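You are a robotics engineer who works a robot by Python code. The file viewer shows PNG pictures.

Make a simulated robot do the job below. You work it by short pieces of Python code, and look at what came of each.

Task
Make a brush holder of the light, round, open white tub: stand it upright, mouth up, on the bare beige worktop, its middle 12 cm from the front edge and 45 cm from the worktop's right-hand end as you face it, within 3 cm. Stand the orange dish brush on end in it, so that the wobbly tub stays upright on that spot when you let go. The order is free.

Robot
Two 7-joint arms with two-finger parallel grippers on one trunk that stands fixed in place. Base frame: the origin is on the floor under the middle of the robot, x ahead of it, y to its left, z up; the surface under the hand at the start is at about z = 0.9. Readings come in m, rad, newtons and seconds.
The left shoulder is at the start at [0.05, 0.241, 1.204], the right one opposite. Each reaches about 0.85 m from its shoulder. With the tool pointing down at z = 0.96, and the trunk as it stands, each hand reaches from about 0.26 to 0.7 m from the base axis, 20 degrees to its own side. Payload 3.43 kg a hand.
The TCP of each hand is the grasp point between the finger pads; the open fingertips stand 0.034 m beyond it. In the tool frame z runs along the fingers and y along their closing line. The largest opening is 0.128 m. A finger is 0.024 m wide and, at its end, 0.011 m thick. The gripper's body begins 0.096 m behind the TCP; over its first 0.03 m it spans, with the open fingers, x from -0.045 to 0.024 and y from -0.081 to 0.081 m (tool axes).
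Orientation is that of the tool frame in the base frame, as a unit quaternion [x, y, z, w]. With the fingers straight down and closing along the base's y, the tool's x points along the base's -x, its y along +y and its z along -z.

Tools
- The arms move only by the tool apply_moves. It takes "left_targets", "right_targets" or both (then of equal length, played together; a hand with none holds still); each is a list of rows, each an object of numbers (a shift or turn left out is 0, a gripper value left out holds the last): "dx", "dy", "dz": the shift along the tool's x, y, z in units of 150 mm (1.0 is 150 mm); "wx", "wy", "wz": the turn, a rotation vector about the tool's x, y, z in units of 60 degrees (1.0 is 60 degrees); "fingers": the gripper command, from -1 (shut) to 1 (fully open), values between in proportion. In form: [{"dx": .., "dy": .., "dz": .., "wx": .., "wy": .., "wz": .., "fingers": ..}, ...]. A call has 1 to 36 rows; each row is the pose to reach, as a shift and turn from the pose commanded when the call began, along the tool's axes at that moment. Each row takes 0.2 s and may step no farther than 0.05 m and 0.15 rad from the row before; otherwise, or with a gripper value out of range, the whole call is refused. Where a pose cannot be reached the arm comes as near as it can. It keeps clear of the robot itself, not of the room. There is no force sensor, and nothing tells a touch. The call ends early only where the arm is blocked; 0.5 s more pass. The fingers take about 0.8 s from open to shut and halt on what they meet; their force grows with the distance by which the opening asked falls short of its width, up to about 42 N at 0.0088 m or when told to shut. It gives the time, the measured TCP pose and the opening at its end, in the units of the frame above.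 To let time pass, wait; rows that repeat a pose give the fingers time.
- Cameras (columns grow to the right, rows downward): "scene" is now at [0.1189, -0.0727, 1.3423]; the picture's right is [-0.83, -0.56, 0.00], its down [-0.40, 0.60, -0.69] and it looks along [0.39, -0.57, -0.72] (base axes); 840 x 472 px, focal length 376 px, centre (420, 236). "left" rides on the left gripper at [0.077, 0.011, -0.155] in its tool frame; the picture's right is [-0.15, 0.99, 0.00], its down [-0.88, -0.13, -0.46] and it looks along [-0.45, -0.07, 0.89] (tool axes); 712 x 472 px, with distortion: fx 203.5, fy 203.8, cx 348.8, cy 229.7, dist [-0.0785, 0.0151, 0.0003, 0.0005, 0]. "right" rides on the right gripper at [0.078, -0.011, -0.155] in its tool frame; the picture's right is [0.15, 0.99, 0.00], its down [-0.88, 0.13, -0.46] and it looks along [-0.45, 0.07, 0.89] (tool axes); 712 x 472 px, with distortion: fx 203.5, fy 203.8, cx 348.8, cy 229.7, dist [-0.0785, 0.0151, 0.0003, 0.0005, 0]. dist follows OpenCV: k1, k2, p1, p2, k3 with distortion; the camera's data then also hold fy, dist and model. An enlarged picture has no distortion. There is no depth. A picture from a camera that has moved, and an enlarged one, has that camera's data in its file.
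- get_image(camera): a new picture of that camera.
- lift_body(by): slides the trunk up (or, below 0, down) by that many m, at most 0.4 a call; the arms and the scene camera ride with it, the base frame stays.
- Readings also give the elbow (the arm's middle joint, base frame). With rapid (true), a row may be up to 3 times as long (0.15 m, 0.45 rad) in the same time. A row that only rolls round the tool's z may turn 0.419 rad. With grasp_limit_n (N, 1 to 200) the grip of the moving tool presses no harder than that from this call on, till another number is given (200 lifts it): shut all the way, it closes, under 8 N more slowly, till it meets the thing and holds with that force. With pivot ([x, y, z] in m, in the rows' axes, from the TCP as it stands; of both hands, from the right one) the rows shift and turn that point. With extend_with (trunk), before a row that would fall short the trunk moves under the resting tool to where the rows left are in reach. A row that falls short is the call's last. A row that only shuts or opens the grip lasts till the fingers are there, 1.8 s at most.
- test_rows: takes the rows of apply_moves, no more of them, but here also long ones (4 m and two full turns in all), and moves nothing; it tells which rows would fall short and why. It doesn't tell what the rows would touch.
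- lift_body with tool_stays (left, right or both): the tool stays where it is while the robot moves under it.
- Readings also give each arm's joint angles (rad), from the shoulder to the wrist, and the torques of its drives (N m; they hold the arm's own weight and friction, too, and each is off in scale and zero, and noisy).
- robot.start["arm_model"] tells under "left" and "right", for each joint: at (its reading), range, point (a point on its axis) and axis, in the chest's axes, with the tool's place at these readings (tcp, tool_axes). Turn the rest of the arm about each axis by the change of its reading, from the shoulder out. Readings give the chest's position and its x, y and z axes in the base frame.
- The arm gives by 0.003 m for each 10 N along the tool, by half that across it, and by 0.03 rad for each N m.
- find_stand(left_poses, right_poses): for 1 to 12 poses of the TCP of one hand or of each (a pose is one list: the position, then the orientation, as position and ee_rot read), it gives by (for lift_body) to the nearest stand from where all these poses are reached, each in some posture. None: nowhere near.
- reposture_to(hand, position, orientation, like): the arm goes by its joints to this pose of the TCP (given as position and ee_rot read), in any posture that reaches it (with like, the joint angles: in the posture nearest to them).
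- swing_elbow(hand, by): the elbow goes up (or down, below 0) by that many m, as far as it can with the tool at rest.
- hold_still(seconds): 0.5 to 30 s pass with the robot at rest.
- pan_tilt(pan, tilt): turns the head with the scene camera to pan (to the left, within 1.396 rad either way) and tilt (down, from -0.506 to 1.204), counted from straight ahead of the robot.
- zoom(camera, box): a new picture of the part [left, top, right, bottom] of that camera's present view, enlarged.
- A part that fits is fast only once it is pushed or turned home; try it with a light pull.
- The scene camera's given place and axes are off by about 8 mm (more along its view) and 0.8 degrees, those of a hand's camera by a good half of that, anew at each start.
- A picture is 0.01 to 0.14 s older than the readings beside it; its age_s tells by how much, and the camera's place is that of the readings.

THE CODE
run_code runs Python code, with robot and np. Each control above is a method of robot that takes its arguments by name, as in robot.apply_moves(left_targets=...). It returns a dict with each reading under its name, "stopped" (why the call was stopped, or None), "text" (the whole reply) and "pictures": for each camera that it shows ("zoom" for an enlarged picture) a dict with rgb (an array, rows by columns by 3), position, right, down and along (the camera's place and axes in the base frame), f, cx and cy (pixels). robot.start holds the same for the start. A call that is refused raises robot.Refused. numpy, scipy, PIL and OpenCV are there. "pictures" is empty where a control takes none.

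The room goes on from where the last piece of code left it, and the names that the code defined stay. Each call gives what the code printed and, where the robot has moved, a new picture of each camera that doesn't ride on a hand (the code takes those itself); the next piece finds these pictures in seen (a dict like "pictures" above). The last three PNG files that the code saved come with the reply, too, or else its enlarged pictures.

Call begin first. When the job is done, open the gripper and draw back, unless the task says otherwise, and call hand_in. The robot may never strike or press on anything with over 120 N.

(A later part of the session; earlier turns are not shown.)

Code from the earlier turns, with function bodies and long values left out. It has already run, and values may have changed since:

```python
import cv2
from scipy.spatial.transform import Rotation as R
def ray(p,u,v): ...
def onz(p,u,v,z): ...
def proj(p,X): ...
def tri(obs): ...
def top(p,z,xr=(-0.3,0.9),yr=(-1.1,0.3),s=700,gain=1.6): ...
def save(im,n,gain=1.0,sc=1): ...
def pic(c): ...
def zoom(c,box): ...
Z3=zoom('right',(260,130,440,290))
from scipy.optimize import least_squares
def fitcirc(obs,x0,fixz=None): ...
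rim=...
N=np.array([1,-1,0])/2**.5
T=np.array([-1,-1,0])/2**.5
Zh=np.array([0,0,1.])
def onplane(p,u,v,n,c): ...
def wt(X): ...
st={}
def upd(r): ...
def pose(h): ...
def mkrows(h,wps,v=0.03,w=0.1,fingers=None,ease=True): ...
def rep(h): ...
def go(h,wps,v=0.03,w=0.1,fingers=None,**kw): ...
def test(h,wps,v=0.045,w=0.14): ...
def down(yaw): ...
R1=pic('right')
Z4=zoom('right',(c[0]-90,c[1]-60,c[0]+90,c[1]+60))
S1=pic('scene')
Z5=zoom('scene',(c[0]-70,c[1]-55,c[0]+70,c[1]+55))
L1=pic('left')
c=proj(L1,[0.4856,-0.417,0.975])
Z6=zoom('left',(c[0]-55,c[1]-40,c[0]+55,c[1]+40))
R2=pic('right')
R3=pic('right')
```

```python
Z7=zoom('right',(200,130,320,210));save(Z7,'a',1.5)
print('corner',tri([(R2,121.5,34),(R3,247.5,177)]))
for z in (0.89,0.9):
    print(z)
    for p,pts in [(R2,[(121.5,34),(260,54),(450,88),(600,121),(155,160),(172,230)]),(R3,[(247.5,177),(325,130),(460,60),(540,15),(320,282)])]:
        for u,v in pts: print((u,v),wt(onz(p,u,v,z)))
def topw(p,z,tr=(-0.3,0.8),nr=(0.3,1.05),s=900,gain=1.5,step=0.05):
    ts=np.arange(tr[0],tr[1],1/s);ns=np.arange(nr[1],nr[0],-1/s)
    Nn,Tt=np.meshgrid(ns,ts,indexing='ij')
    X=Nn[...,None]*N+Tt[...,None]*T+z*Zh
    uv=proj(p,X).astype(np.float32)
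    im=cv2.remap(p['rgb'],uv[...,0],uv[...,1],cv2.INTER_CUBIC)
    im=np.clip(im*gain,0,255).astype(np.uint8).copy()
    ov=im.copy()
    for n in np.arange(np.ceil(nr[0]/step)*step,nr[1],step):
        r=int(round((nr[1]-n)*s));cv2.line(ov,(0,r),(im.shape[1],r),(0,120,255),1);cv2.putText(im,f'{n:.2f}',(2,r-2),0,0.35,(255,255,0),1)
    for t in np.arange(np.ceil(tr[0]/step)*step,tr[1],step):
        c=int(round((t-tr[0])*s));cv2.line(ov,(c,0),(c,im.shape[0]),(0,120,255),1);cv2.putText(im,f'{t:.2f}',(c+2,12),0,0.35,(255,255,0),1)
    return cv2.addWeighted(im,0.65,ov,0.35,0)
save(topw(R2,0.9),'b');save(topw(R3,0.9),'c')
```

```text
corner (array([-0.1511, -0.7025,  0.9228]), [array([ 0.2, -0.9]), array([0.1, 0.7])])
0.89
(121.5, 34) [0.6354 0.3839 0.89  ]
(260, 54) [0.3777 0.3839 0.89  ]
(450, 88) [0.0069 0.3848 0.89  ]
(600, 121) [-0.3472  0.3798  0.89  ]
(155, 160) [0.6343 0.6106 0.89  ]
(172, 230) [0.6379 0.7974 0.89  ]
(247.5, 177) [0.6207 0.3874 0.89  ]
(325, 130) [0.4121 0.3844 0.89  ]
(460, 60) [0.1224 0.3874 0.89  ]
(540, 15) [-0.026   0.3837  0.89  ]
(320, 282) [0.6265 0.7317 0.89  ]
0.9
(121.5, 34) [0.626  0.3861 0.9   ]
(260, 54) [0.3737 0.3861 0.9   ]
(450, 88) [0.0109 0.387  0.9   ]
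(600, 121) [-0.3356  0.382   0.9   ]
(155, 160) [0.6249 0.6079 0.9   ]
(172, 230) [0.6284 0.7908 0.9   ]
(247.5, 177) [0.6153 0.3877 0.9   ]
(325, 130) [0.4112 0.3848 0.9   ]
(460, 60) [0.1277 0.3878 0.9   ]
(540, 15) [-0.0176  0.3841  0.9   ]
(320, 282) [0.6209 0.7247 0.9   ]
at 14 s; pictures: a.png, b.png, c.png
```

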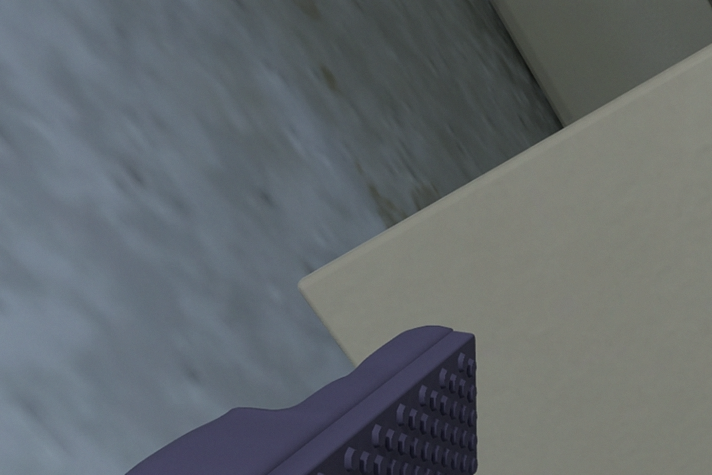

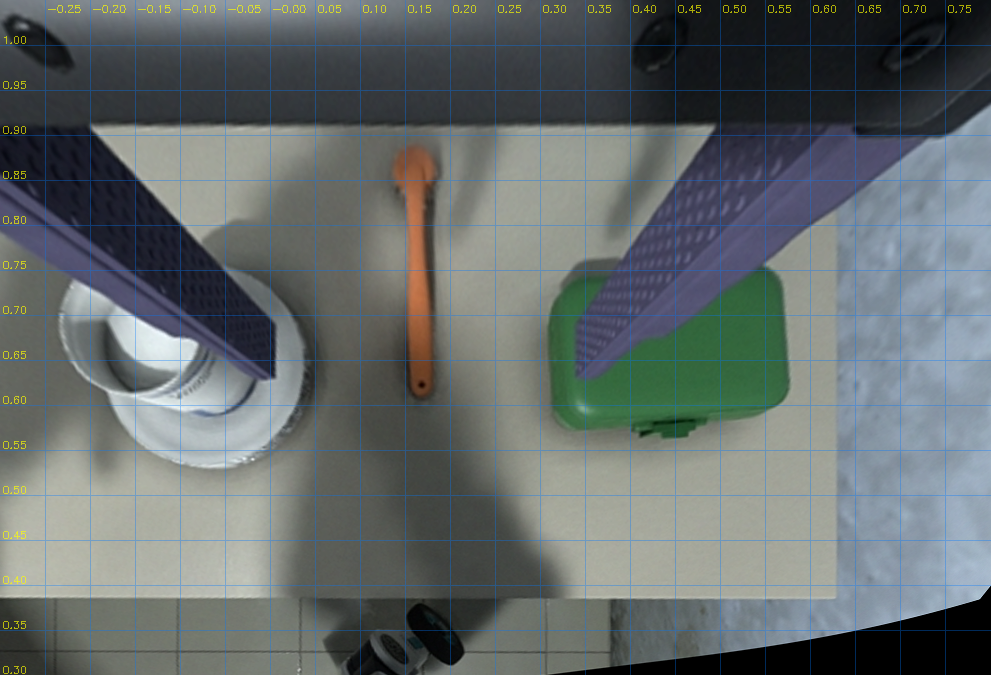

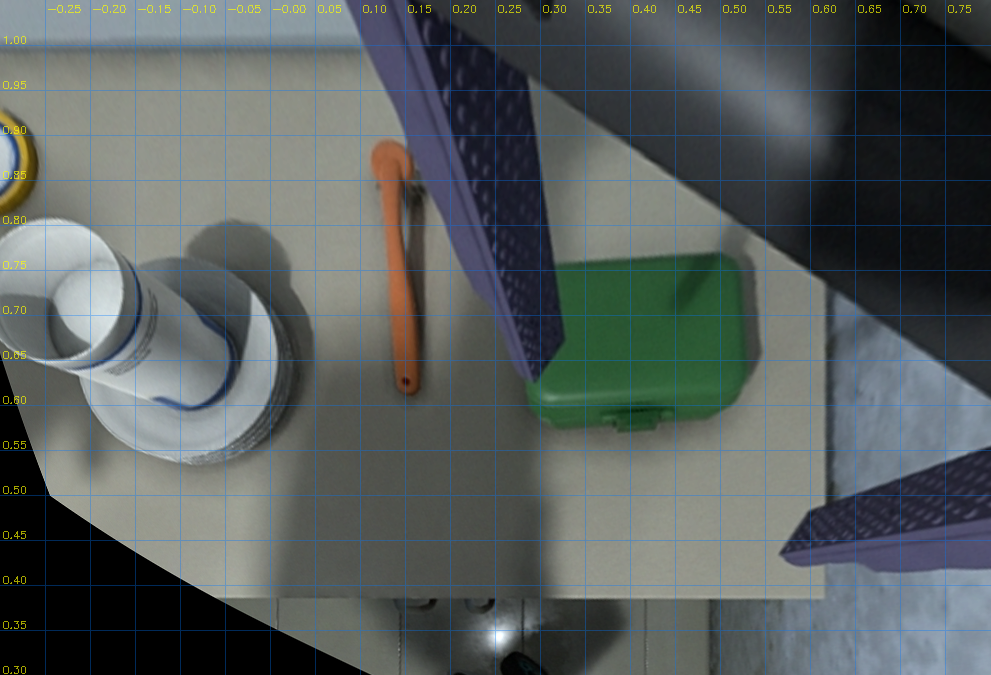

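```python
def W(t,n,z): return t*T+n*N+z*Zh
def zat(c,X,half=30,p=None):
    p=p or pic(c);u,v=proj(p,X)
    H,Wd=p['rgb'].shape[:2]
    if not(half*1.5<u<Wd-half*1.5 and half<v<H-half): 
        u=np.clip(u,half*1.5,Wd-half*1.5);v=np.clip(v,half,H-half)
    return zoom(c,(float(u-half*1.5),float(v-half),float(u+half*1.5),float(v+half)))
HOLE=W(0.162,0.62,0.92);COR=W(0.61,0.388,0.91)
views=[]
def grab():
    p=pic('right');views.append((p,zat('right',HOLE,40,p),zat('right',COR,40,p)))
grab()
go('right',[(W(0.33,0.50,1.12),down(-10))]);grab()
go('right',[(W(0.30,0.50,1.12),down(60))]);grab()
go('right',[(W(0.32,0.47,1.12),down(135))]);grab()
go('right',[(W(0.20,0.60,1.06),down(45))]);grab()
go('right',[(W(0.17,0.62,1.06),down(-45))]);grab()
def sheet(ims,n,cols=3,sc=0.6,gain=1.5):
    ims=[cv2.resize(i['rgb'] if isinstance(i,dict) else i,None,fx=sc,fy=sc,interpolation=cv2.INTER_AREA) for i in ims]
    h=max(i.shape[0] for i in ims);w=max(i.shape[1] for i in ims)
    out=np.zeros((h*((len(ims)+cols-1)//cols),w*cols,3),np.uint8)
    for k,i in enumerate(ims): out[k//cols*h:k//cols*h+i.shape[0],k%cols*w:k%cols*w+i.shape[1]]=i
    save(out,n,gain)
sheet([v[0] for v in views],'a',3,0.5);sheet([v[1] for v in views],'b',3,0.5);sheet([v[2] for v in views],'c',3,0.5)
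print(views[0][1]['rgb'].shape)
```

```text
right pos [ 0.1219 -0.5875  1.1159] wt [0.3292 0.5016 1.1159] z [-0.0022 -0.0018 -1.    ] y [ 0.1714  0.9852 -0.0022] gap 0.128 
   q [2.347, 0.218, 1.389, 1.92, 0.853, 1.312, 1.199] elbow [0.2584, -0.3287, 1.4158] chest z 1.2028 stopped None
right pos [ 0.1404 -0.5673  1.1229] wt [0.3019 0.5004 1.1229] z [ 0.0003 -0.0045 -1.    ] y [-0.8674  0.4976 -0.0025] gap 0.128 
   q [2.618, 0.106, 1.573, 1.97, 0.585, 1.134, 0.253] elbow [0.2022, -0.2917, 1.4667] chest z 1.2027 stopped None
right pos [ 0.104  -0.5557  1.1196] wt [0.3194 0.4665 1.1196] z [ 0.0034  0.0029 -1.    ] y [-0.7119 -0.7023 -0.0045] gap 0.128 
   q [2.662, 0.112, 1.496, 2.037, 0.555, 1.105, -1.138] elbow [0.189, -0.2984, 1.4744] chest z 1.2032 stopped None
right pos [ 0.284  -0.5669  1.0599] wt [0.2    0.6017 1.0599] z [-0.0071  0.0014 -1.    ] y [-0.7061  0.7081  0.006 ] gap 0.128 
   q [2.056, 0.038, 1.662, 1.794, 1.107, 1.37, 0.597] elbow [0.3204, -0.2731, 1.3489] chest z 1.2034 stopped None
right pos [ 0.3191 -0.5585  1.0612] wt [0.1693 0.6206 1.0612] z [ 0.0089  0.0006 -1.    ] y [0.7061 0.7081 0.0068] gap 0.128 
   q [1.866, -0.002, 1.534, 1.733, 1.279, 1.562, 2.192] elbow [0.3446, -0.2615, 1.294] chest z 1.203 stopped None
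(475, 712, 3)
at 30 s; pictures: scene, a.png, b.png, c.png
```

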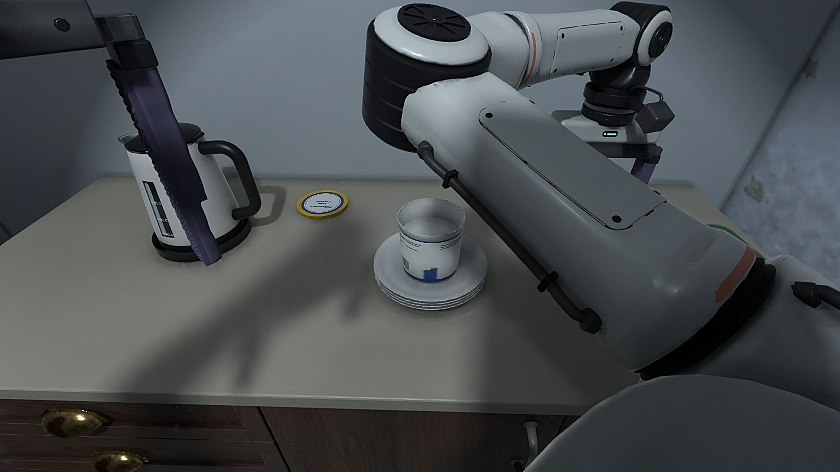

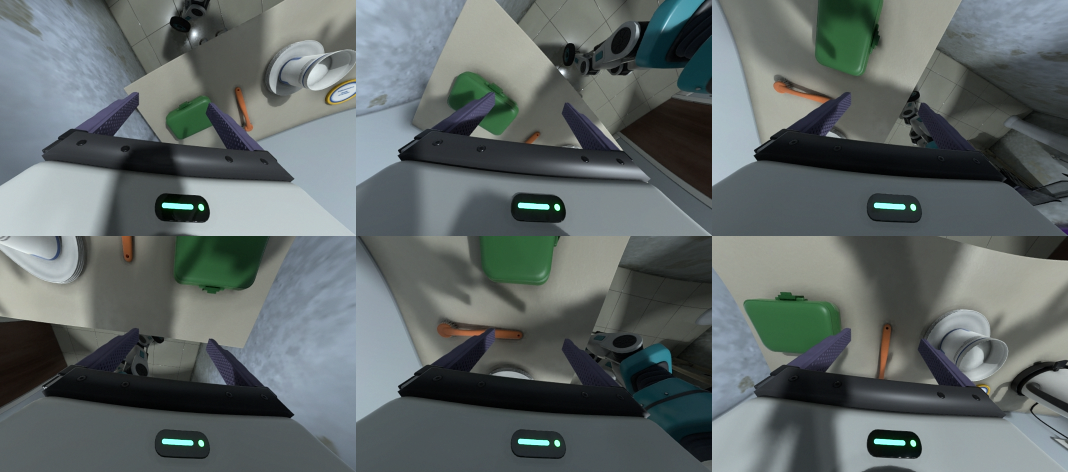

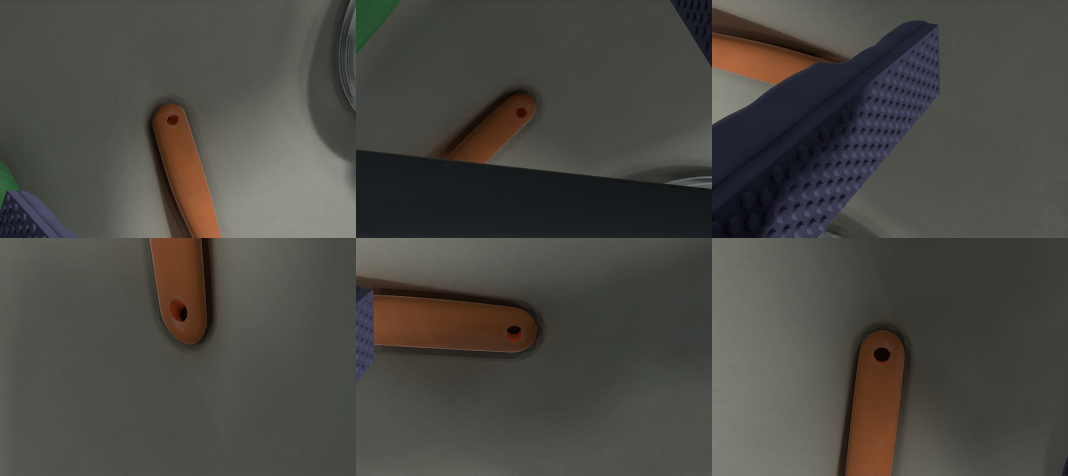

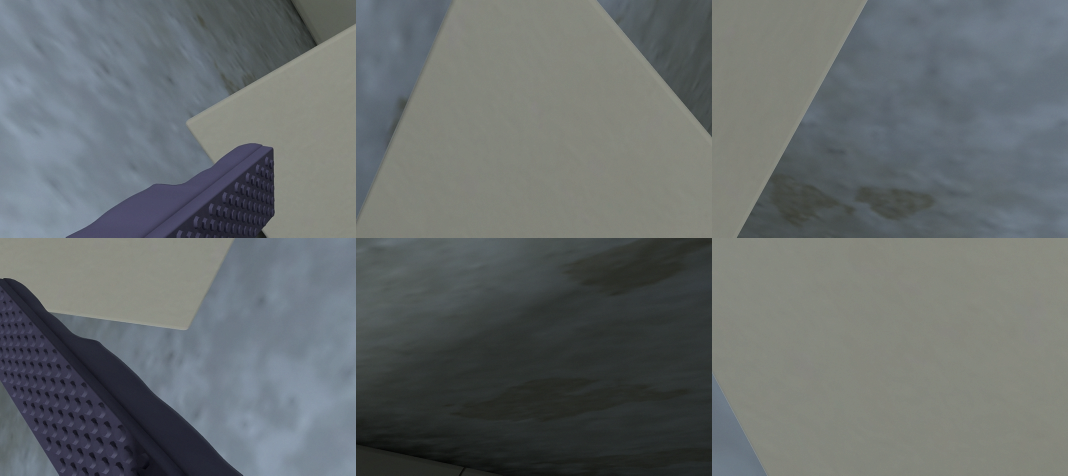

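```python
def corr(p,c):
    M=np.stack([p['right'],p['down'],p['along']],1)
    M2=M@R.from_rotvec(c[:3]).as_matrix()
    q=dict(p);q['right'],q['down'],q['along']=M2.T;q['position']=np.array(p['position'])+M@c[3:6]
    return q
def sx(k,u,v): return (2*(u-356*(k%3))+.5,2*(v-238*(k//3))+.5)
ho=[(views[0][1],*sx(0,172.5,119.5)),(views[1][1],*sx(1,521,112.5)),(views[3][1],*sx(3,178.5,310.5)),(views[4][1],*sx(4,514,332.5)),(views[5][1],*sx(5,881.5,354.5)),(Z3,282,68),(R1,260,10.5),(R2,352.5,191.5)]
co=[(views[0][2],*sx(0,186,121.5)),(views[3][2],*sx(3,187,330.5)),(R2,121.5,34)]
rimo=[(Z3,rim[2][1]),(Z4,[(170,210),(350,19),(536,220),(350,412),(220,80),(483,75),(222,352),(487,352)])]
def circres(p,pts,q):
    th=np.linspace(0,2*np.pi,721);C=np.stack([q[0]+q[3]*np.cos(th),q[1]+q[3]*np.sin(th),np.full_like(th,q[2])],-1);uv=proj(p,C);o=[]
    for a in pts:
        i=np.linalg.norm(uv[:-1]-a,axis=1).argmin();t=uv[i+1]-uv[i];t/=np.linalg.norm(t);e=np.array(a)-uv[i];o.append((e[0]*t[1]-e[1]*t[0])/p['f'])
    return o
def res(x):
    c=x[:6];o=[]
    for X,ob in((x[6:9],ho),(x[9:12],co)):
        for p,u,v in ob: o+=list((proj(corr(p,c),X)-[u,v])/p['f']/0.003)
    for p,pts in rimo: o+=list(np.array(circres(corr(p,c),pts,x[12:16]))/0.004)
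    o+=list(c[:3]/0.008)+list(c[3:]/0.004)
    return np.array(o)
r=least_squares(res,np.r_[np.zeros(6)+1e-4,HOLE,COR,0.4856,-0.417,1.024,0.055],x_scale=0.01)
print(r.x[:6],'hole',wt(r.x[6:9]),'corner',wt(r.x[9:12]),'rim',r.x[12:],wt(r.x[12:15]));print(r.fun.round(1))
CR=r.x[:6]
print(np.sqrt(np.diag(np.linalg.inv(r.jac.T@r.jac))))
```

```text
[-0.0043 -0.0016 -0.001   0.0016  0.0086  0.0045] hole [0.1641 0.6291 0.9214] corner [0.6157 0.3989 0.9082] rim [ 0.4874 -0.4163  1.0425  0.0549] [-0.0503  0.6391  1.0425]
[ 0.7  0.6 -0.1 -1.5 -0.4  0.1  0.6 -0.1 -0.4  0.1  0.8 -0.3  0.2  0.
 -0.1  1.9 -0.2  1.  -0.7 -0.4 -0.  -0.5 -0.6 -0.   1.   0.   0.1 -0.7
  0.1  0.1  0.2  0.1  0.1 -0.5  0.1 -0.2 -0.5 -0.2 -0.1  0.4  2.1  1.1]
[0.0036 0.0022 0.0025 0.0011 0.0023 0.0036 0.0004 0.0005 0.0041 0.0026
 0.0018 0.0053 0.0009 0.0007 0.0047 0.0006]
at 30 s; pictures: none, as the robot has not moved
```

```python
Zf=zoom('right',(255,150,435,270));save(Zf,'a',2.0,1.5)
pf=pose('right')
for sy in(-1,1):
    for x in(-0.012,0,0.012):
        X=pf[0]+pf[1].apply([x,sy*0.064,0.034]);print(sy,x,proj(Zf,X)*1.5,proj(corr(Zf,CR),X)*1.5)
save(views[4][0],'b',1.5,1.5)
```

```text
-1 -0.012 [184.803  396.3374] [169.1485 339.2959]
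-1 0 [184.9527 332.2736] [168.7913 272.3026]
-1 0.012 [185.1106 264.6828] [168.4138 201.4985]
1 -0.012 [893.223 489.207] [893.5353 436.96  ]
1 0 [911.5763 430.1262] [912.4083 375.2908]
1 0.012 [930.8981 367.9281] [932.3098 310.2606]
at 30 s; pictures: a.png, b.png
```

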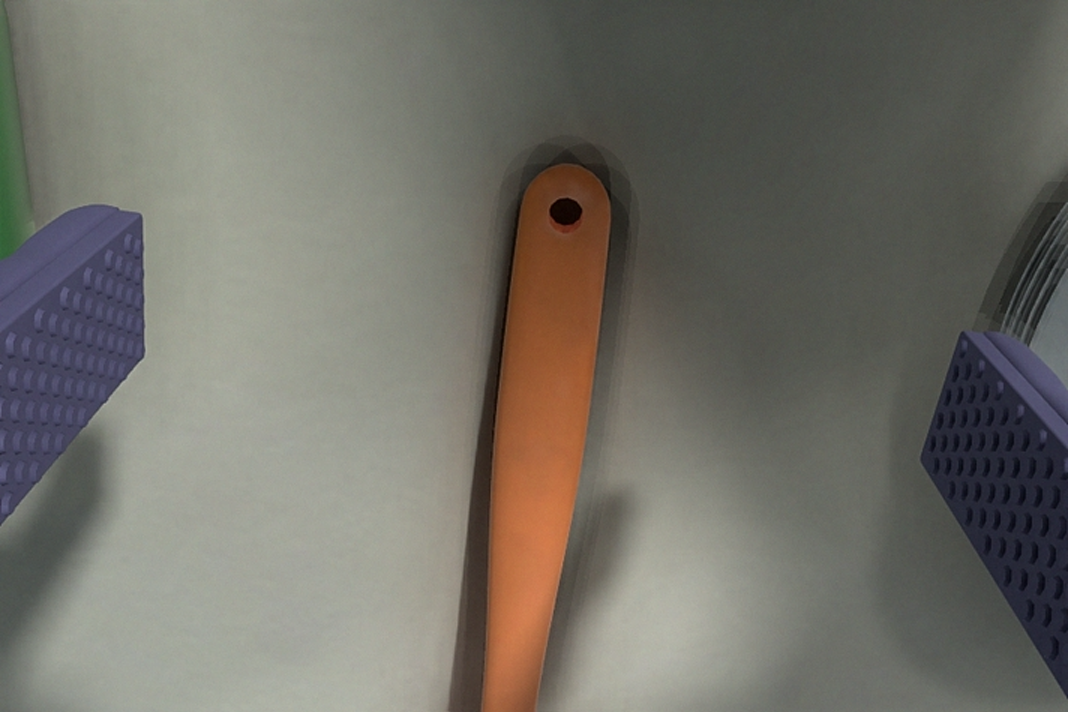

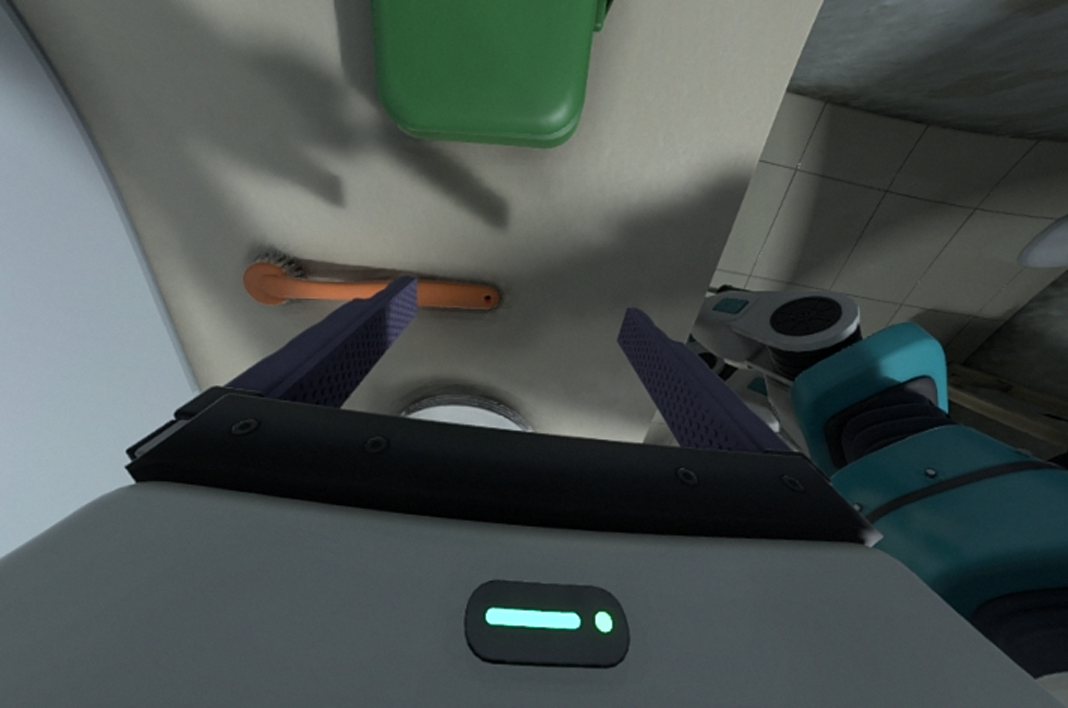

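```python
tips=[((0.012,-1),(142,213)),((-0.012,-1),(144,357)),((0.012,1),(963,333)),((-0.012,1),(921,459))]
def res2(x):
    o=list(res(x[:16]));c=x[:6]
    for (xx,sy),uv in tips:
        X=pf[0]+pf[1].apply([xx,sy*x[16],0.034]);o+=list((proj(corr(Zf,c),X)-np.array(uv)/1.5)/Zf['f']/0.004)
    o.append((x[16]-0.065)/0.001)
    return np.array(o)
r=least_squares(res2,np.r_[r.x[:16],0.065],x_scale=0.01)
print(r.x[:6],'hole',wt(r.x[6:9]),'corner',wt(r.x[9:12]),'rim',r.x[12:],wt(r.x[12:15]));print(r.fun.round(1))
CR2=r.x[:6]
for C in (CR,CR2):
    for p,pts in [(R2,[(121.5,34),(260,54),(450,88),(600,121),(155,160),(172,230)]),(R3,[(247.5,177),(325,130),(460,60),(540,15),(320,282)])]:
        print([tuple(wt(onz(corr(p,C),u,v,0.908 if C is CR else r.x[11]))[:2].round(3).tolist()) for u,v in pts])
```

```text
[-0.0046 -0.0008 -0.0004  0.001   0.0046  0.0117] hole [0.1642 0.6292 0.9133] corner [0.616  0.3987 0.8993] rim [ 0.4873 -0.4167  1.0347  0.0549  0.0661] [-0.0499  0.6392  1.0347]
[ 0.6  0.7  0.  -1.4 -0.1  0.1  0.8 -0.  -0.3  0.3  0.8 -0.2  0.1  0.
 -0.   2.  -0.1  1.1 -0.8 -0.6 -0.1 -0.6 -0.6 -0.1  1.   0.   0.  -0.8
  0.1  0.1  0.2  0.1  0.1 -0.5  0.1 -0.2 -0.6 -0.1 -0.   0.3  1.2  2.9
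  0.   0.2  0.1 -0.1 -0.4 -0.7 -0.3  0.1  1.1]
[(0.616, 0.399), (0.368, 0.399), (0.012, 0.4), (-0.327, 0.395), (0.616, 0.618), (0.62, 0.798)]
[(0.616, 0.399), (0.415, 0.396), (0.137, 0.399), (-0.005, 0.395), (0.622, 0.731)]
[(0.616, 0.399), (0.368, 0.399), (0.012, 0.4), (-0.328, 0.395), (0.616, 0.617), (0.62, 0.798)]
[(0.616, 0.399), (0.415, 0.396), (0.137, 0.399), (-0.006, 0.395), (0.622, 0.731)]
at 30 s; pictures: none, as the robot has not moved
```

```python
CR=CR2
def rp(): return corr(pic('right'),CR)
def rz(box): return corr(zoom('right',[float(b) for b in box]),CR)
TUB=np.array([0.4873,-0.4167,1.035])
go('right',[(W(0.17,0.62,1.13),down(-20)),([TUB[0],TUB[1],1.13],down(10))])
go('right',[([TUB[0],TUB[1],1.085],down(10))],v=0.015)
Zt=rz((230,130,470,290))
def drawc(p,c,rad,im=None,col=(255,0,0)):
    im=p['rgb'].copy() if im is None else im
    th=np.linspace(0,2*np.pi,40,endpoint=False)
    for u,v in proj(p,np.stack([c[0]+rad*np.cos(th),c[1]+rad*np.sin(th),np.full_like(th,c[2])],-1)): cv2.circle(im,(int(round(u)),int(round(v))),1,col,-1)
    return im
save(drawc(Zt,TUB,0.055),'a',1.5,1.5)
robot.pan_tilt(pan=-0.75,tilt=0.65)
```

```text
right pos [ 0.4839 -0.4161  1.1275] wt [-0.0479  0.6364  1.1275] z [-0.002  -0.0002 -1.    ] y [-0.1773  0.9842  0.0002] gap 0.128 
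   q [1.957, -0.314, 1.62, 1.379, 1.22, 1.71, 1.883] elbow [0.3269, -0.1644, 1.3141] chest z 1.2016 stopped None
right pos [ 0.4889 -0.417   1.0866] wt [-0.0508  0.6406  1.0866] z [-0.0002  0.002  -1.    ] y [-0.1773  0.9842  0.002 ] gap 0.128 
   q [1.892, -0.328, 1.649, 1.426, 1.274, 1.642, 1.868] elbow [0.3347, -0.1603, 1.2968] chest z 1.2017 stopped None
at 35 s; pictures: scene, a.png
```

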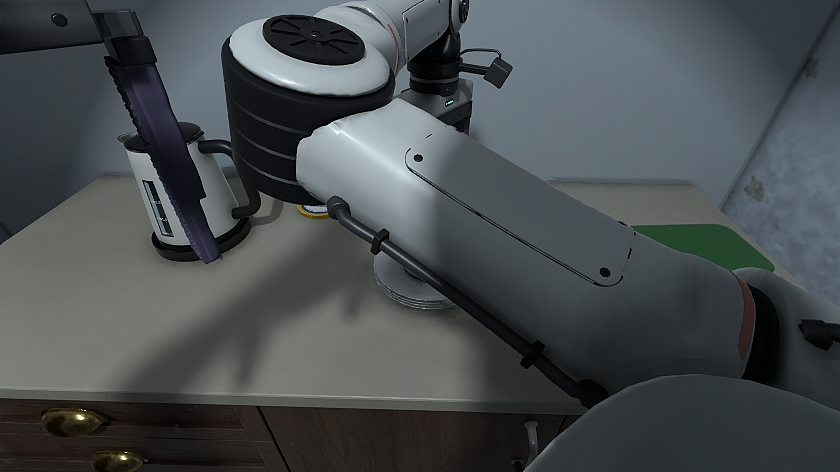

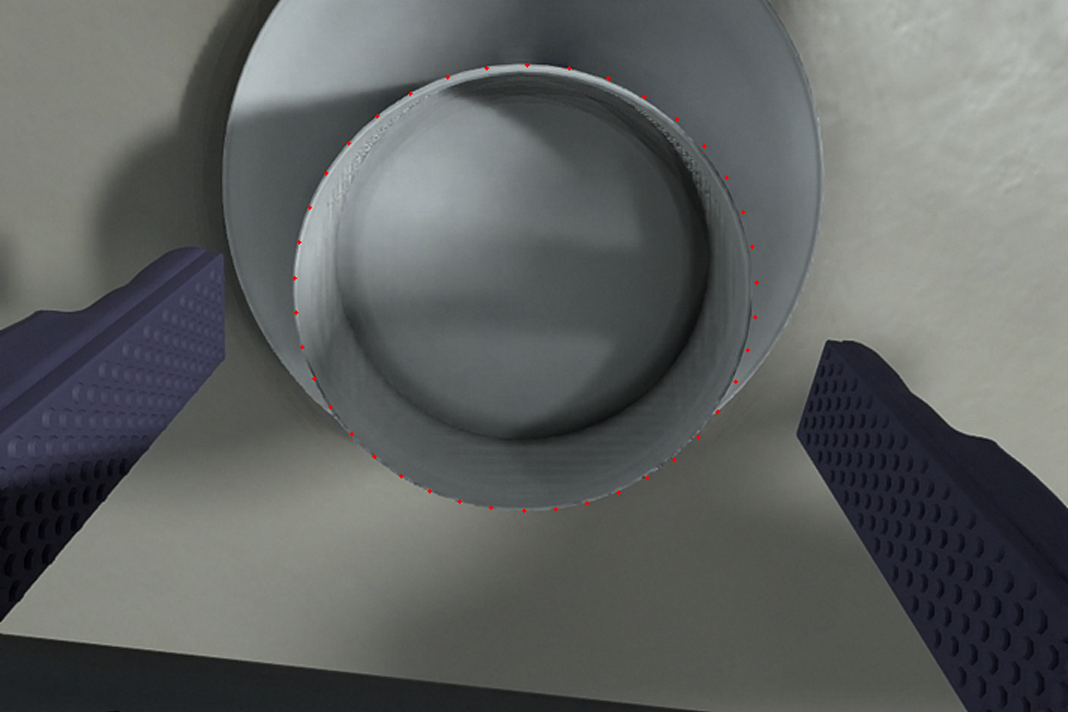

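```python
go('right',[([TUB[0]-0.0003,TUB[1]-0.0005,1.018],down(10))],v=0.012)
Za=rz((200,130,500,330))
def grip(h,f,n=3,**kw):
    r=upd(robot.apply_moves(**{h+'_targets':[{'fingers':f}]*n},**kw));rep(h);return r
print(st['right_joint torques'])
grip('right',-1,6,grasp_limit_n=10)
Zb=rz((200,130,500,330))
sheet([Za,Zb],'a',2,0.8)
print(st['right_joint torques'])
```

```text
right pos [ 0.4864 -0.4191  1.0168] wt [-0.0476  0.6403  1.0168] z [-0.0042  0.0017 -1.    ] y [-0.1675  0.9859  0.0023] gap 0.128 
   q [2.039, -0.262, 2.073, 1.494, 1.066, 1.276, 1.934] elbow [0.328, -0.1787, 1.3309] chest z 1.2022 stopped None
[14.23, -2.31, -5.87, -1.02, 0.35, 0.04, 0.03]
right pos [ 0.4863 -0.4186  1.0169] wt [-0.0479  0.6399  1.0169] z [ 0.0065 -0.0055 -1.    ] y [-0.1653  0.9862 -0.0065] gap 0.1069 
   q [2.042, -0.269, 2.073, 1.506, 1.073, 1.265, 1.93] elbow [0.3248, -0.1746, 1.3341] chest z 1.2022 stopped None
[14.76, -1.03, -5.89, -1.02, 0.34, 0.15, 0.02]
at 40 s; pictures: scene, a.png
```

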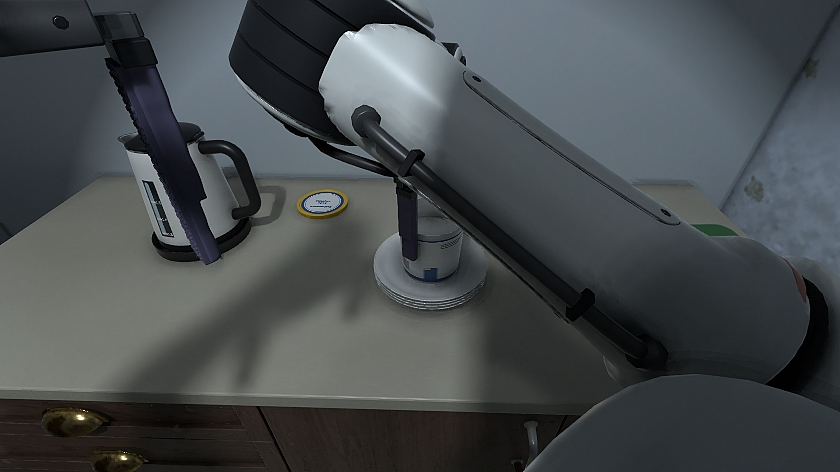

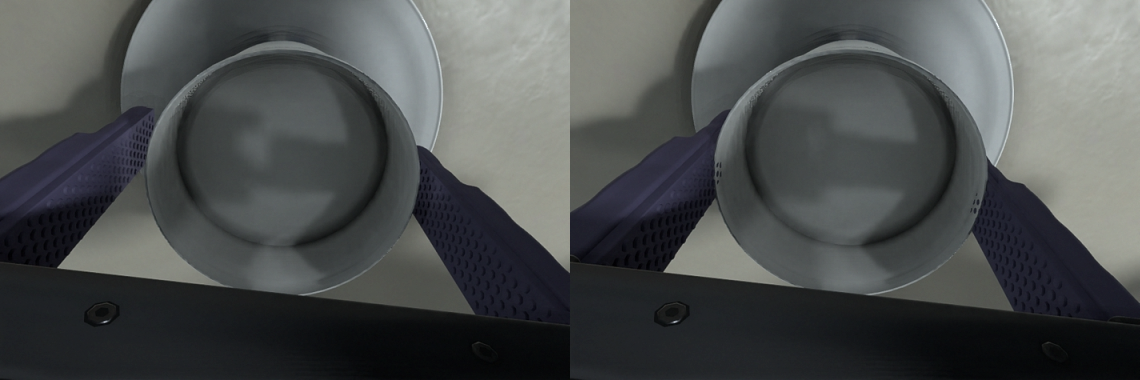

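```python
p,_=pose('right');ZG=p[2]
go('right',[([p[0],p[1],1.03],down(10))],v=0.006)
go('right',[([p[0],p[1],1.09],down(10))],v=0.015)
print(st['right_joint torques'])
Zc=rz((200,130,500,330));save(Zc,'a',1.5)
Zl=zat('left',[p[0],p[1],1.02],60);save(Zl,'b',1.5)
```

```text
right pos [ 0.4869 -0.4183  1.0304] wt [-0.0485  0.6401  1.0304] z [-0.0022  0.0018 -1.    ] y [-0.1753  0.9845  0.0022] gap 0.1069 
   q [2.056, -0.265, 2.059, 1.489, 1.054, 1.3, 1.93] elbow [0.3258, -0.1784, 1.3361] chest z 1.2022 stopped None
right pos [ 0.4864 -0.4183  1.0928] wt [-0.0482  0.6397  1.0928] z [-0.0022  0.0018 -1.    ] y [-0.1753  0.9845  0.0022] gap 0.1069 
   q [2.142, -0.265, 2.004, 1.428, 0.983, 1.426, 1.97] elbow [0.3112, -0.1757, 1.3604] chest z 1.2026 stopped None
[14.93, -2.59, -6.19, -1.24, 0.3, 0.05, -0.09]
at 42 s; pictures: scene, a.png, b.png
```

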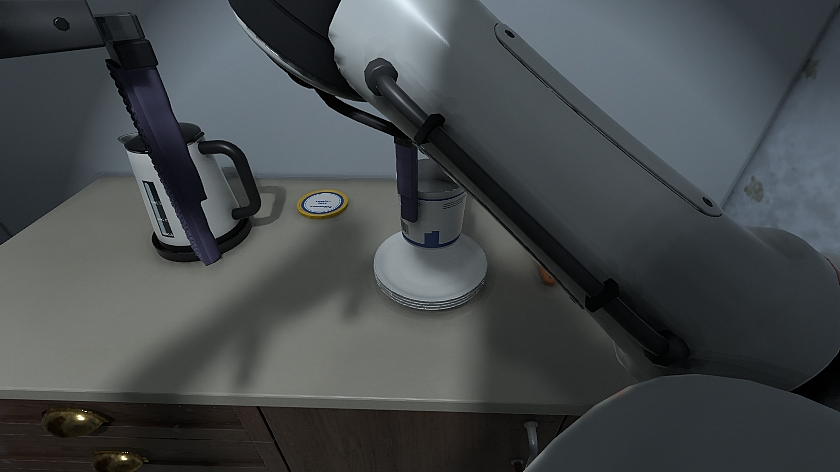

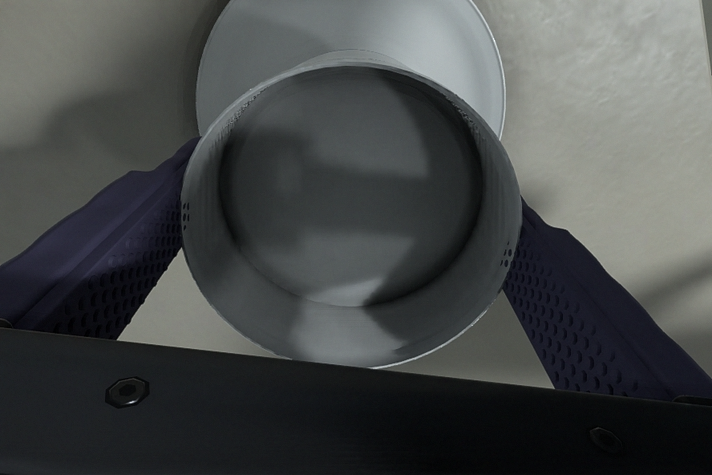

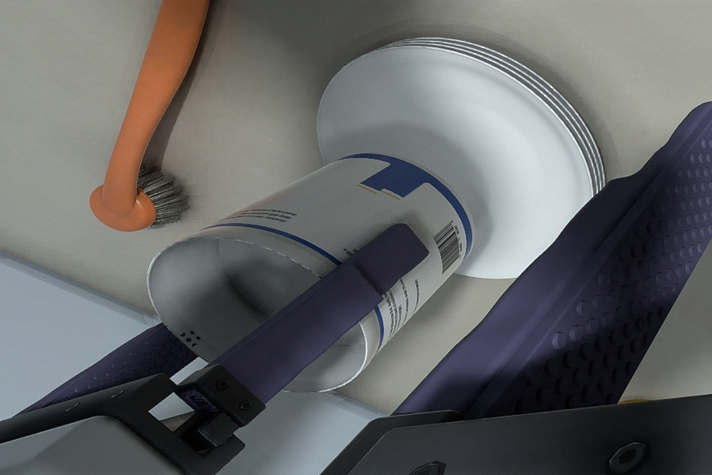

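```python
TGT=W(0.166,0.519,0.9);print(TGT)
go('right',[(W(0.05,0.53,1.09),down(10)),(W(0.166,0.519,1.07),down(10))],v=0.02)
go('right',[(W(0.166,0.519,1.005),down(10))],v=0.012)
print(st['right_joint torques'])
save(rp(),'a',1.5)
Zl=zat('left',W(0.166,0.519,0.95),45);save(Zl,'b',1.5)
```

```text
[ 0.2496 -0.4844  0.9   ]
right pos [ 0.2514 -0.483   1.0686] wt [0.1638 0.5193 1.0686] z [-0.004  -0.0004 -1.    ] y [-0.1753  0.9845  0.0004] gap 0.1069 
   q [2.632, -0.075, 2.032, 2.131, 0.616, 0.932, 1.518] elbow [0.209, -0.2378, 1.471] chest z 1.2022 stopped None
right pos [ 0.2489 -0.4855  1.0024] wt [0.1673 0.5193 1.0024] z [-0.0013 -0.0081 -1.    ] y [-0.1675  0.9858 -0.0078] gap 0.1069 
   q [2.567, 0.065, 2.138, 2.187, 0.719, 0.702, 1.45] elbow [0.2277, -0.2793, 1.4605] chest z 1.2052 stopped None
[8.27, -6.09, -2.97, -1.06, 0.38, -0.03, -0.01]
at 48 s; pictures: scene, a.png, b.png
```

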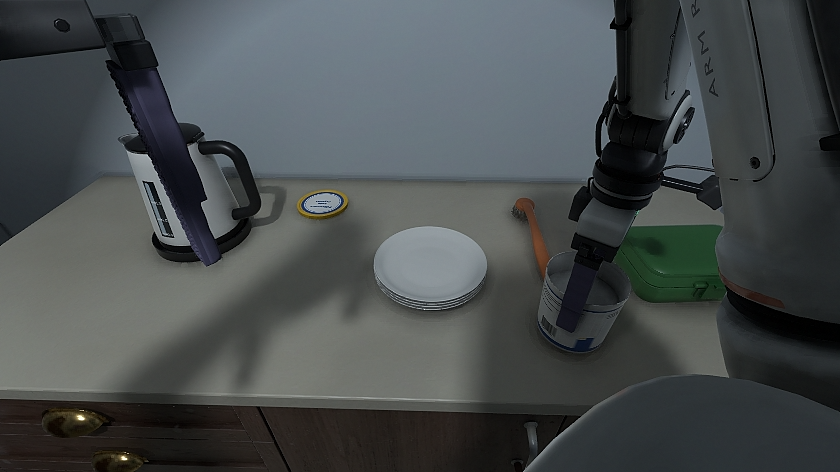

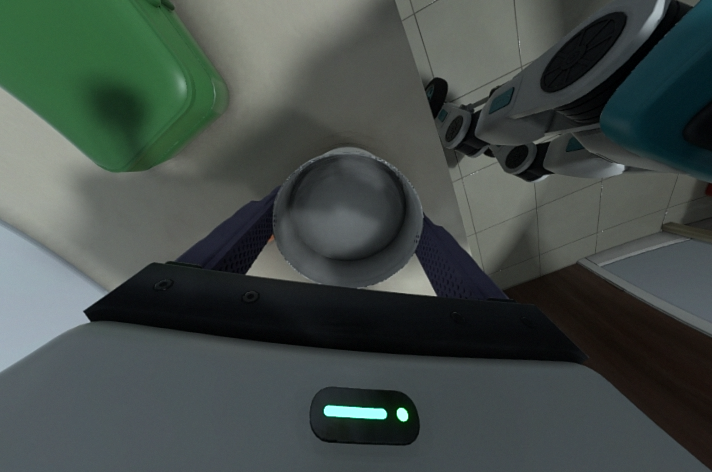

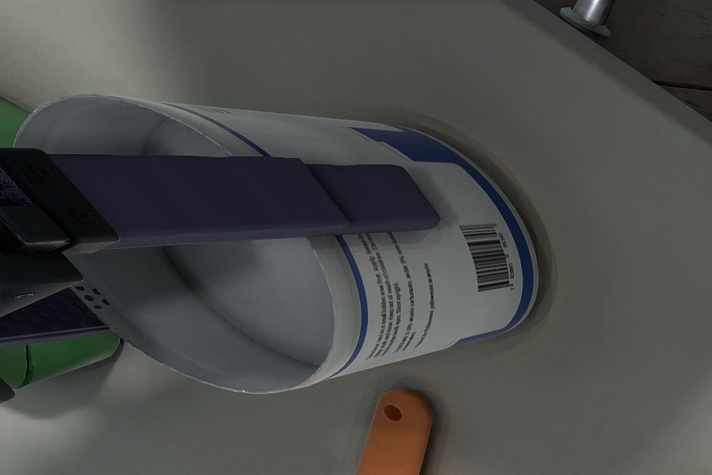

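```python
def step(h,d,n=1,**kw):
    # small world shift relative to commanded pose
    dd=pose(h)[1].inv().apply(np.array(d,float))/0.15
    rows=[dict(dx=float(dd[0]*(i+1)/n),dy=float(dd[1]*(i+1)/n),dz=float(dd[2]*(i+1)/n)) for i in range(n)]
    return upd(robot.apply_moves(**{h+'_targets':rows},**kw))
ims=[]
for i in range(5):
    step('right',[0,0,-0.003]);z=zat('left',W(0.166,0.519,0.92),25);ims.append(z)
    print(st['right_position'],st['right_joint torques'],st['right_finger_gap'],st['stopped'])
    if st['right_joint torques'][0]<6.3: break
sheet(ims,'a',3,0.55,1.8)
```

```text
[0.2495, -0.4864, 1.0004] [7.47, -6.64, -2.56, -1.31, 0.36, 0.12, 0.0] 0.1069 None
[0.2496, -0.4858, 0.9983] [7.88, -6.59, -2.62, -0.9, 0.33, -0.03, -0.04] 0.1069 None
[0.2477, -0.4847, 0.9949] [7.51, -6.62, -2.81, -1.04, 0.33, 0.03, -0.03] 0.1069 None
[0.2481, -0.4852, 0.991] [7.9, -6.25, -2.74, -1.11, 0.26, 0.36, 0.0] 0.1069 None
[0.248, -0.4852, 0.9909] [5.92, -4.75, -1.49, -0.56, 0.35, 0.18, 0.03] 0.1069 None
at 50 s; pictures: scene, a.png
```

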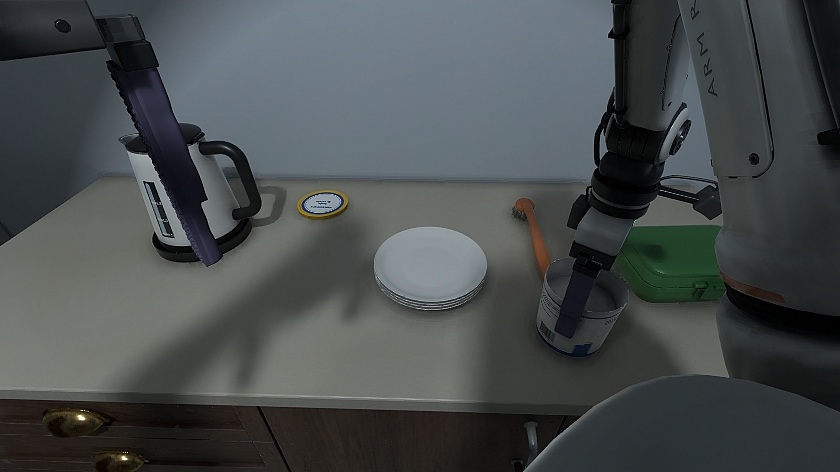

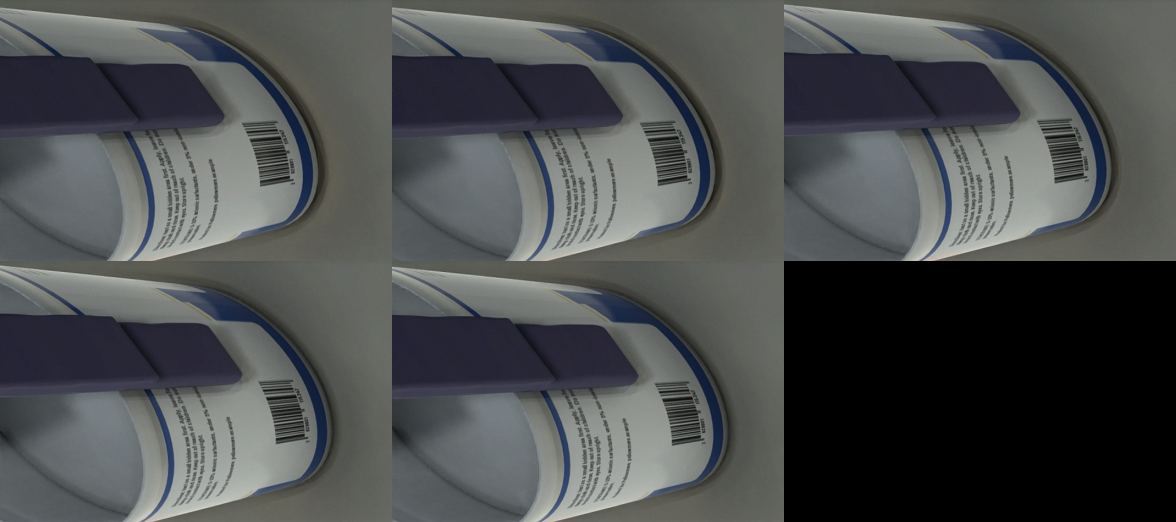

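```python
step('right',[0,0,0.002])
grip('right',1,5)
p,Rr=pose('right')
go('right',[([p[0],p[1],1.10],down(10))],v=0.015)
Zt=rz((230,130,470,290))
TUB=np.array([p[0],p[1],1.009])
save(drawc(Zt,TUB,0.055),'a',1.5,1.5)
```

```text
right pos [ 0.2485 -0.4865  0.992 ] wt [0.1683 0.5197 0.992 ] z [ 0.0005 -0.006  -1.    ] y [-0.1654  0.9862 -0.006 ] gap 0.1284 
   q [2.555, 0.098, 2.155, 2.192, 0.742, 0.661, 1.428] elbow [0.2273, -0.2879, 1.4528] chest z 1.2033 stopped None
right pos [ 0.2478 -0.4869  1.099 ] wt [0.1691 0.5195 1.099 ] z [ 0.004   0.0004 -1.    ] y [-0.1753  0.9845 -0.0004] gap 0.1284 
   q [2.662, -0.11, 1.974, 2.087, 0.576, 1.031, 1.527] elbow [0.1979, -0.2242, 1.4715] chest z 1.2035 stopped None
at 54 s; pictures: scene, a.png
```

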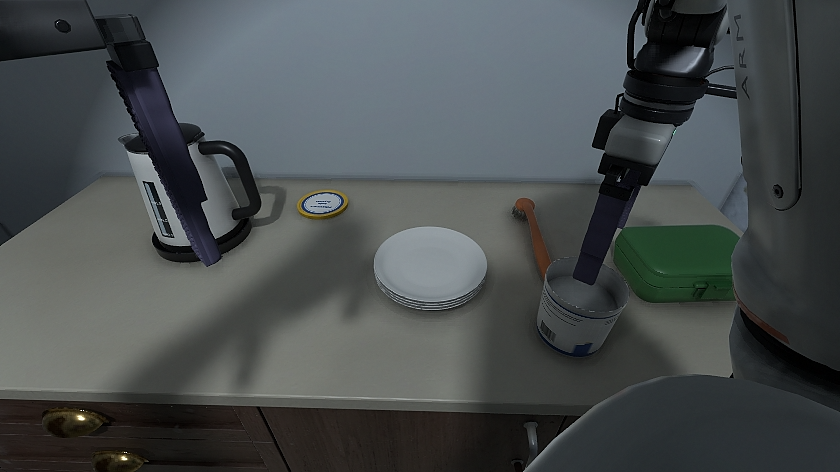

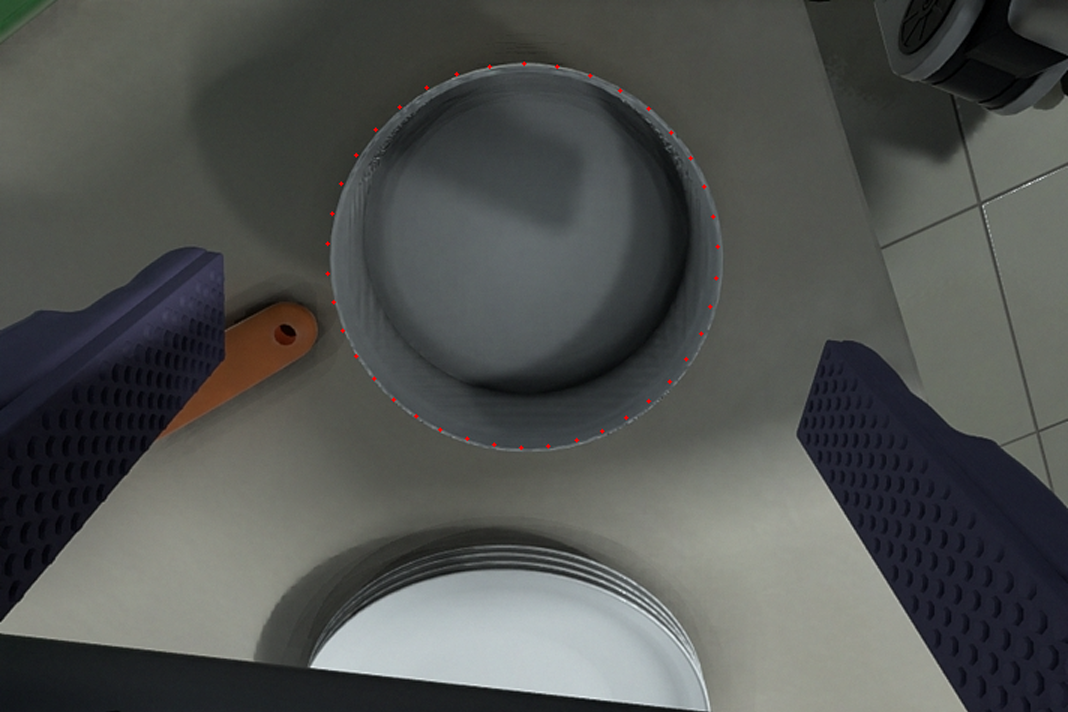

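```python
inn=[(365,235),(520,85),(690,240),(530,393),(410,350),(650,340)]
print(fitcirc([(Zt,[np.array(a)/1.5 for a in inn])],[TUB[0],TUB[1],0.97,0.052],fixz=0.971))
grip('right',-1,5)
go('right',[([TUB[0],TUB[1],1.02],down(10))],v=0.012)
t0=np.array(st['right_joint torques']);print(t0)
for i in range(8):
    step('right',[0,0,-0.003]);tq=np.array(st['right_joint torques'])
    print(st['right_position'],tq,st['stopped'])
    if (tq[0]-t0[0])-(tq[1]-t0[1])-(tq[2]-t0[2])<-2.8: break
Zt=rz((260,150,440,270));save(Zt,'a',2)
Zl=zat('left',W(0.166,0.519,0.97),35);save(Zl,'b',1.8)
```

```text
(array([ 0.252 , -0.4839,  0.9703,  0.0515]), np.float64(2.0898879486051367))
right pos [ 0.2478 -0.4871  1.099 ] wt [0.1692 0.5197 1.099 ] z [ 0.0038  0.0023 -1.    ] y [-0.1753  0.9845  0.0016] gap 0.038 
   q [2.662, -0.11, 1.974, 2.087, 0.576, 1.033, 1.527] elbow [0.201, -0.2257, 1.4768] chest z 1.2035 stopped None
right pos [ 0.2502 -0.4851  1.0196] wt [0.1661 0.5199 1.0196] z [-0.0043  0.0036 -1.    ] y [-0.1753  0.9845  0.0043] gap 0.0058 
   q [2.578, 0.028, 2.105, 2.164, 0.688, 0.778, 1.468] elbow [0.2253, -0.2647, 1.4617] chest z 1.2031 stopped None
[ 7.03 -5.85 -3.05 -1.86  0.26  0.23 -0.02]
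[0.2503, -0.4853, 1.0174] [ 7.33 -6.28 -2.86 -1.21  0.37 -0.01 -0.05] None
[0.2504, -0.486, 1.0136] [ 7.39 -6.3  -2.74 -1.33  0.31  0.06 -0.04] None
[0.2504, -0.4856, 1.0117] [ 7.58 -6.32 -2.68 -1.28  0.29  0.11 -0.04] None
[0.2484, -0.4845, 1.0083] [ 8.27 -6.17 -2.65 -1.37  0.31 -0.02 -0.06] None
[0.2497, -0.4841, 1.0058] [ 7.3  -6.03 -2.5  -1.41  0.34  0.02 -0.06] None
[0.2492, -0.4854, 1.0017] [ 7.47 -6.18 -2.65 -1.16  0.37 -0.01 -0.01] None
[0.2498, -0.4852, 0.9974] [ 7.63 -6.4  -2.68 -1.31  0.3   0.01 -0.03] None
[0.2491, -0.4844, 0.9955] [ 7.56 -6.77 -2.5  -1.    0.35 -0.01 -0.05] None
at 67 s; pictures: scene, a.png, b.png
```

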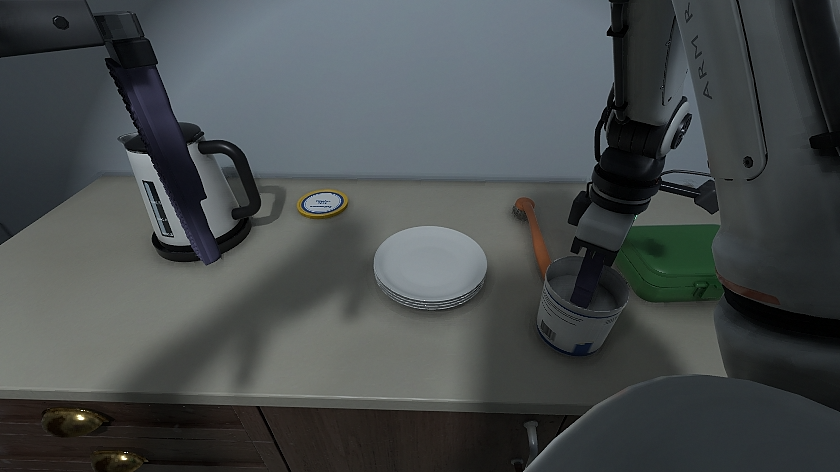

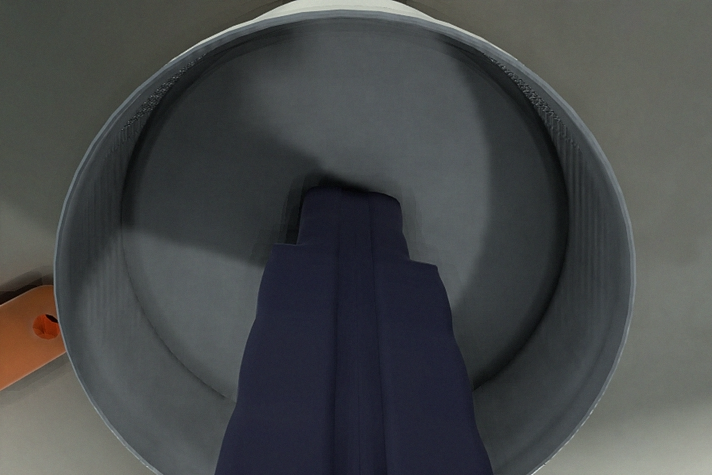

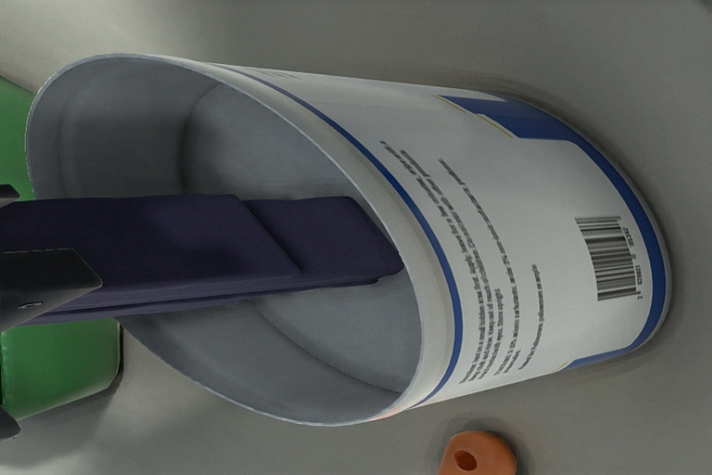

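```python
t0=np.array([7.55,-6.35,-2.6,-1.25,0.33,0,0])
ims=[]
for i in range(6):
    step('right',[0,0,-0.003]);tq=np.array(st['right_joint torques'])
    print(st['right_position'],tq,st['stopped']);ims.append(rz((260,150,440,270)))
    if (tq[0]-t0[0])-(tq[1]-t0[1])-(tq[2]-t0[2])<-2.2: break
sheet(ims,'a',3,0.55,2)
Zl=zat('left',W(0.166,0.519,0.97),35);save(Zl,'b',1.8)
```

```text
[0.2488, -0.4852, 0.9932] [ 7.37 -6.57 -2.81 -1.45  0.38  0.01 -0.04] None
[0.2497, -0.4853, 0.9889] [ 7.78 -6.64 -2.7  -1.2   0.33  0.   -0.02] None
[0.2498, -0.4856, 0.9863] [ 7.71 -6.67 -2.73 -0.87  0.37  0.01 -0.06] None
[0.2498, -0.4869, 0.9819] [ 7.73 -6.77 -2.64 -1.07  0.33  0.04 -0.04] None
[0.25, -0.4872, 0.9816] [ 7.8  -6.65 -2.51 -0.96  0.33  0.03 -0.03] None
[0.2509, -0.4866, 0.9771] [ 7.79 -6.79 -2.53 -0.71  0.29  0.   -0.04] None
at 70 s; pictures: scene, a.png, b.png
```

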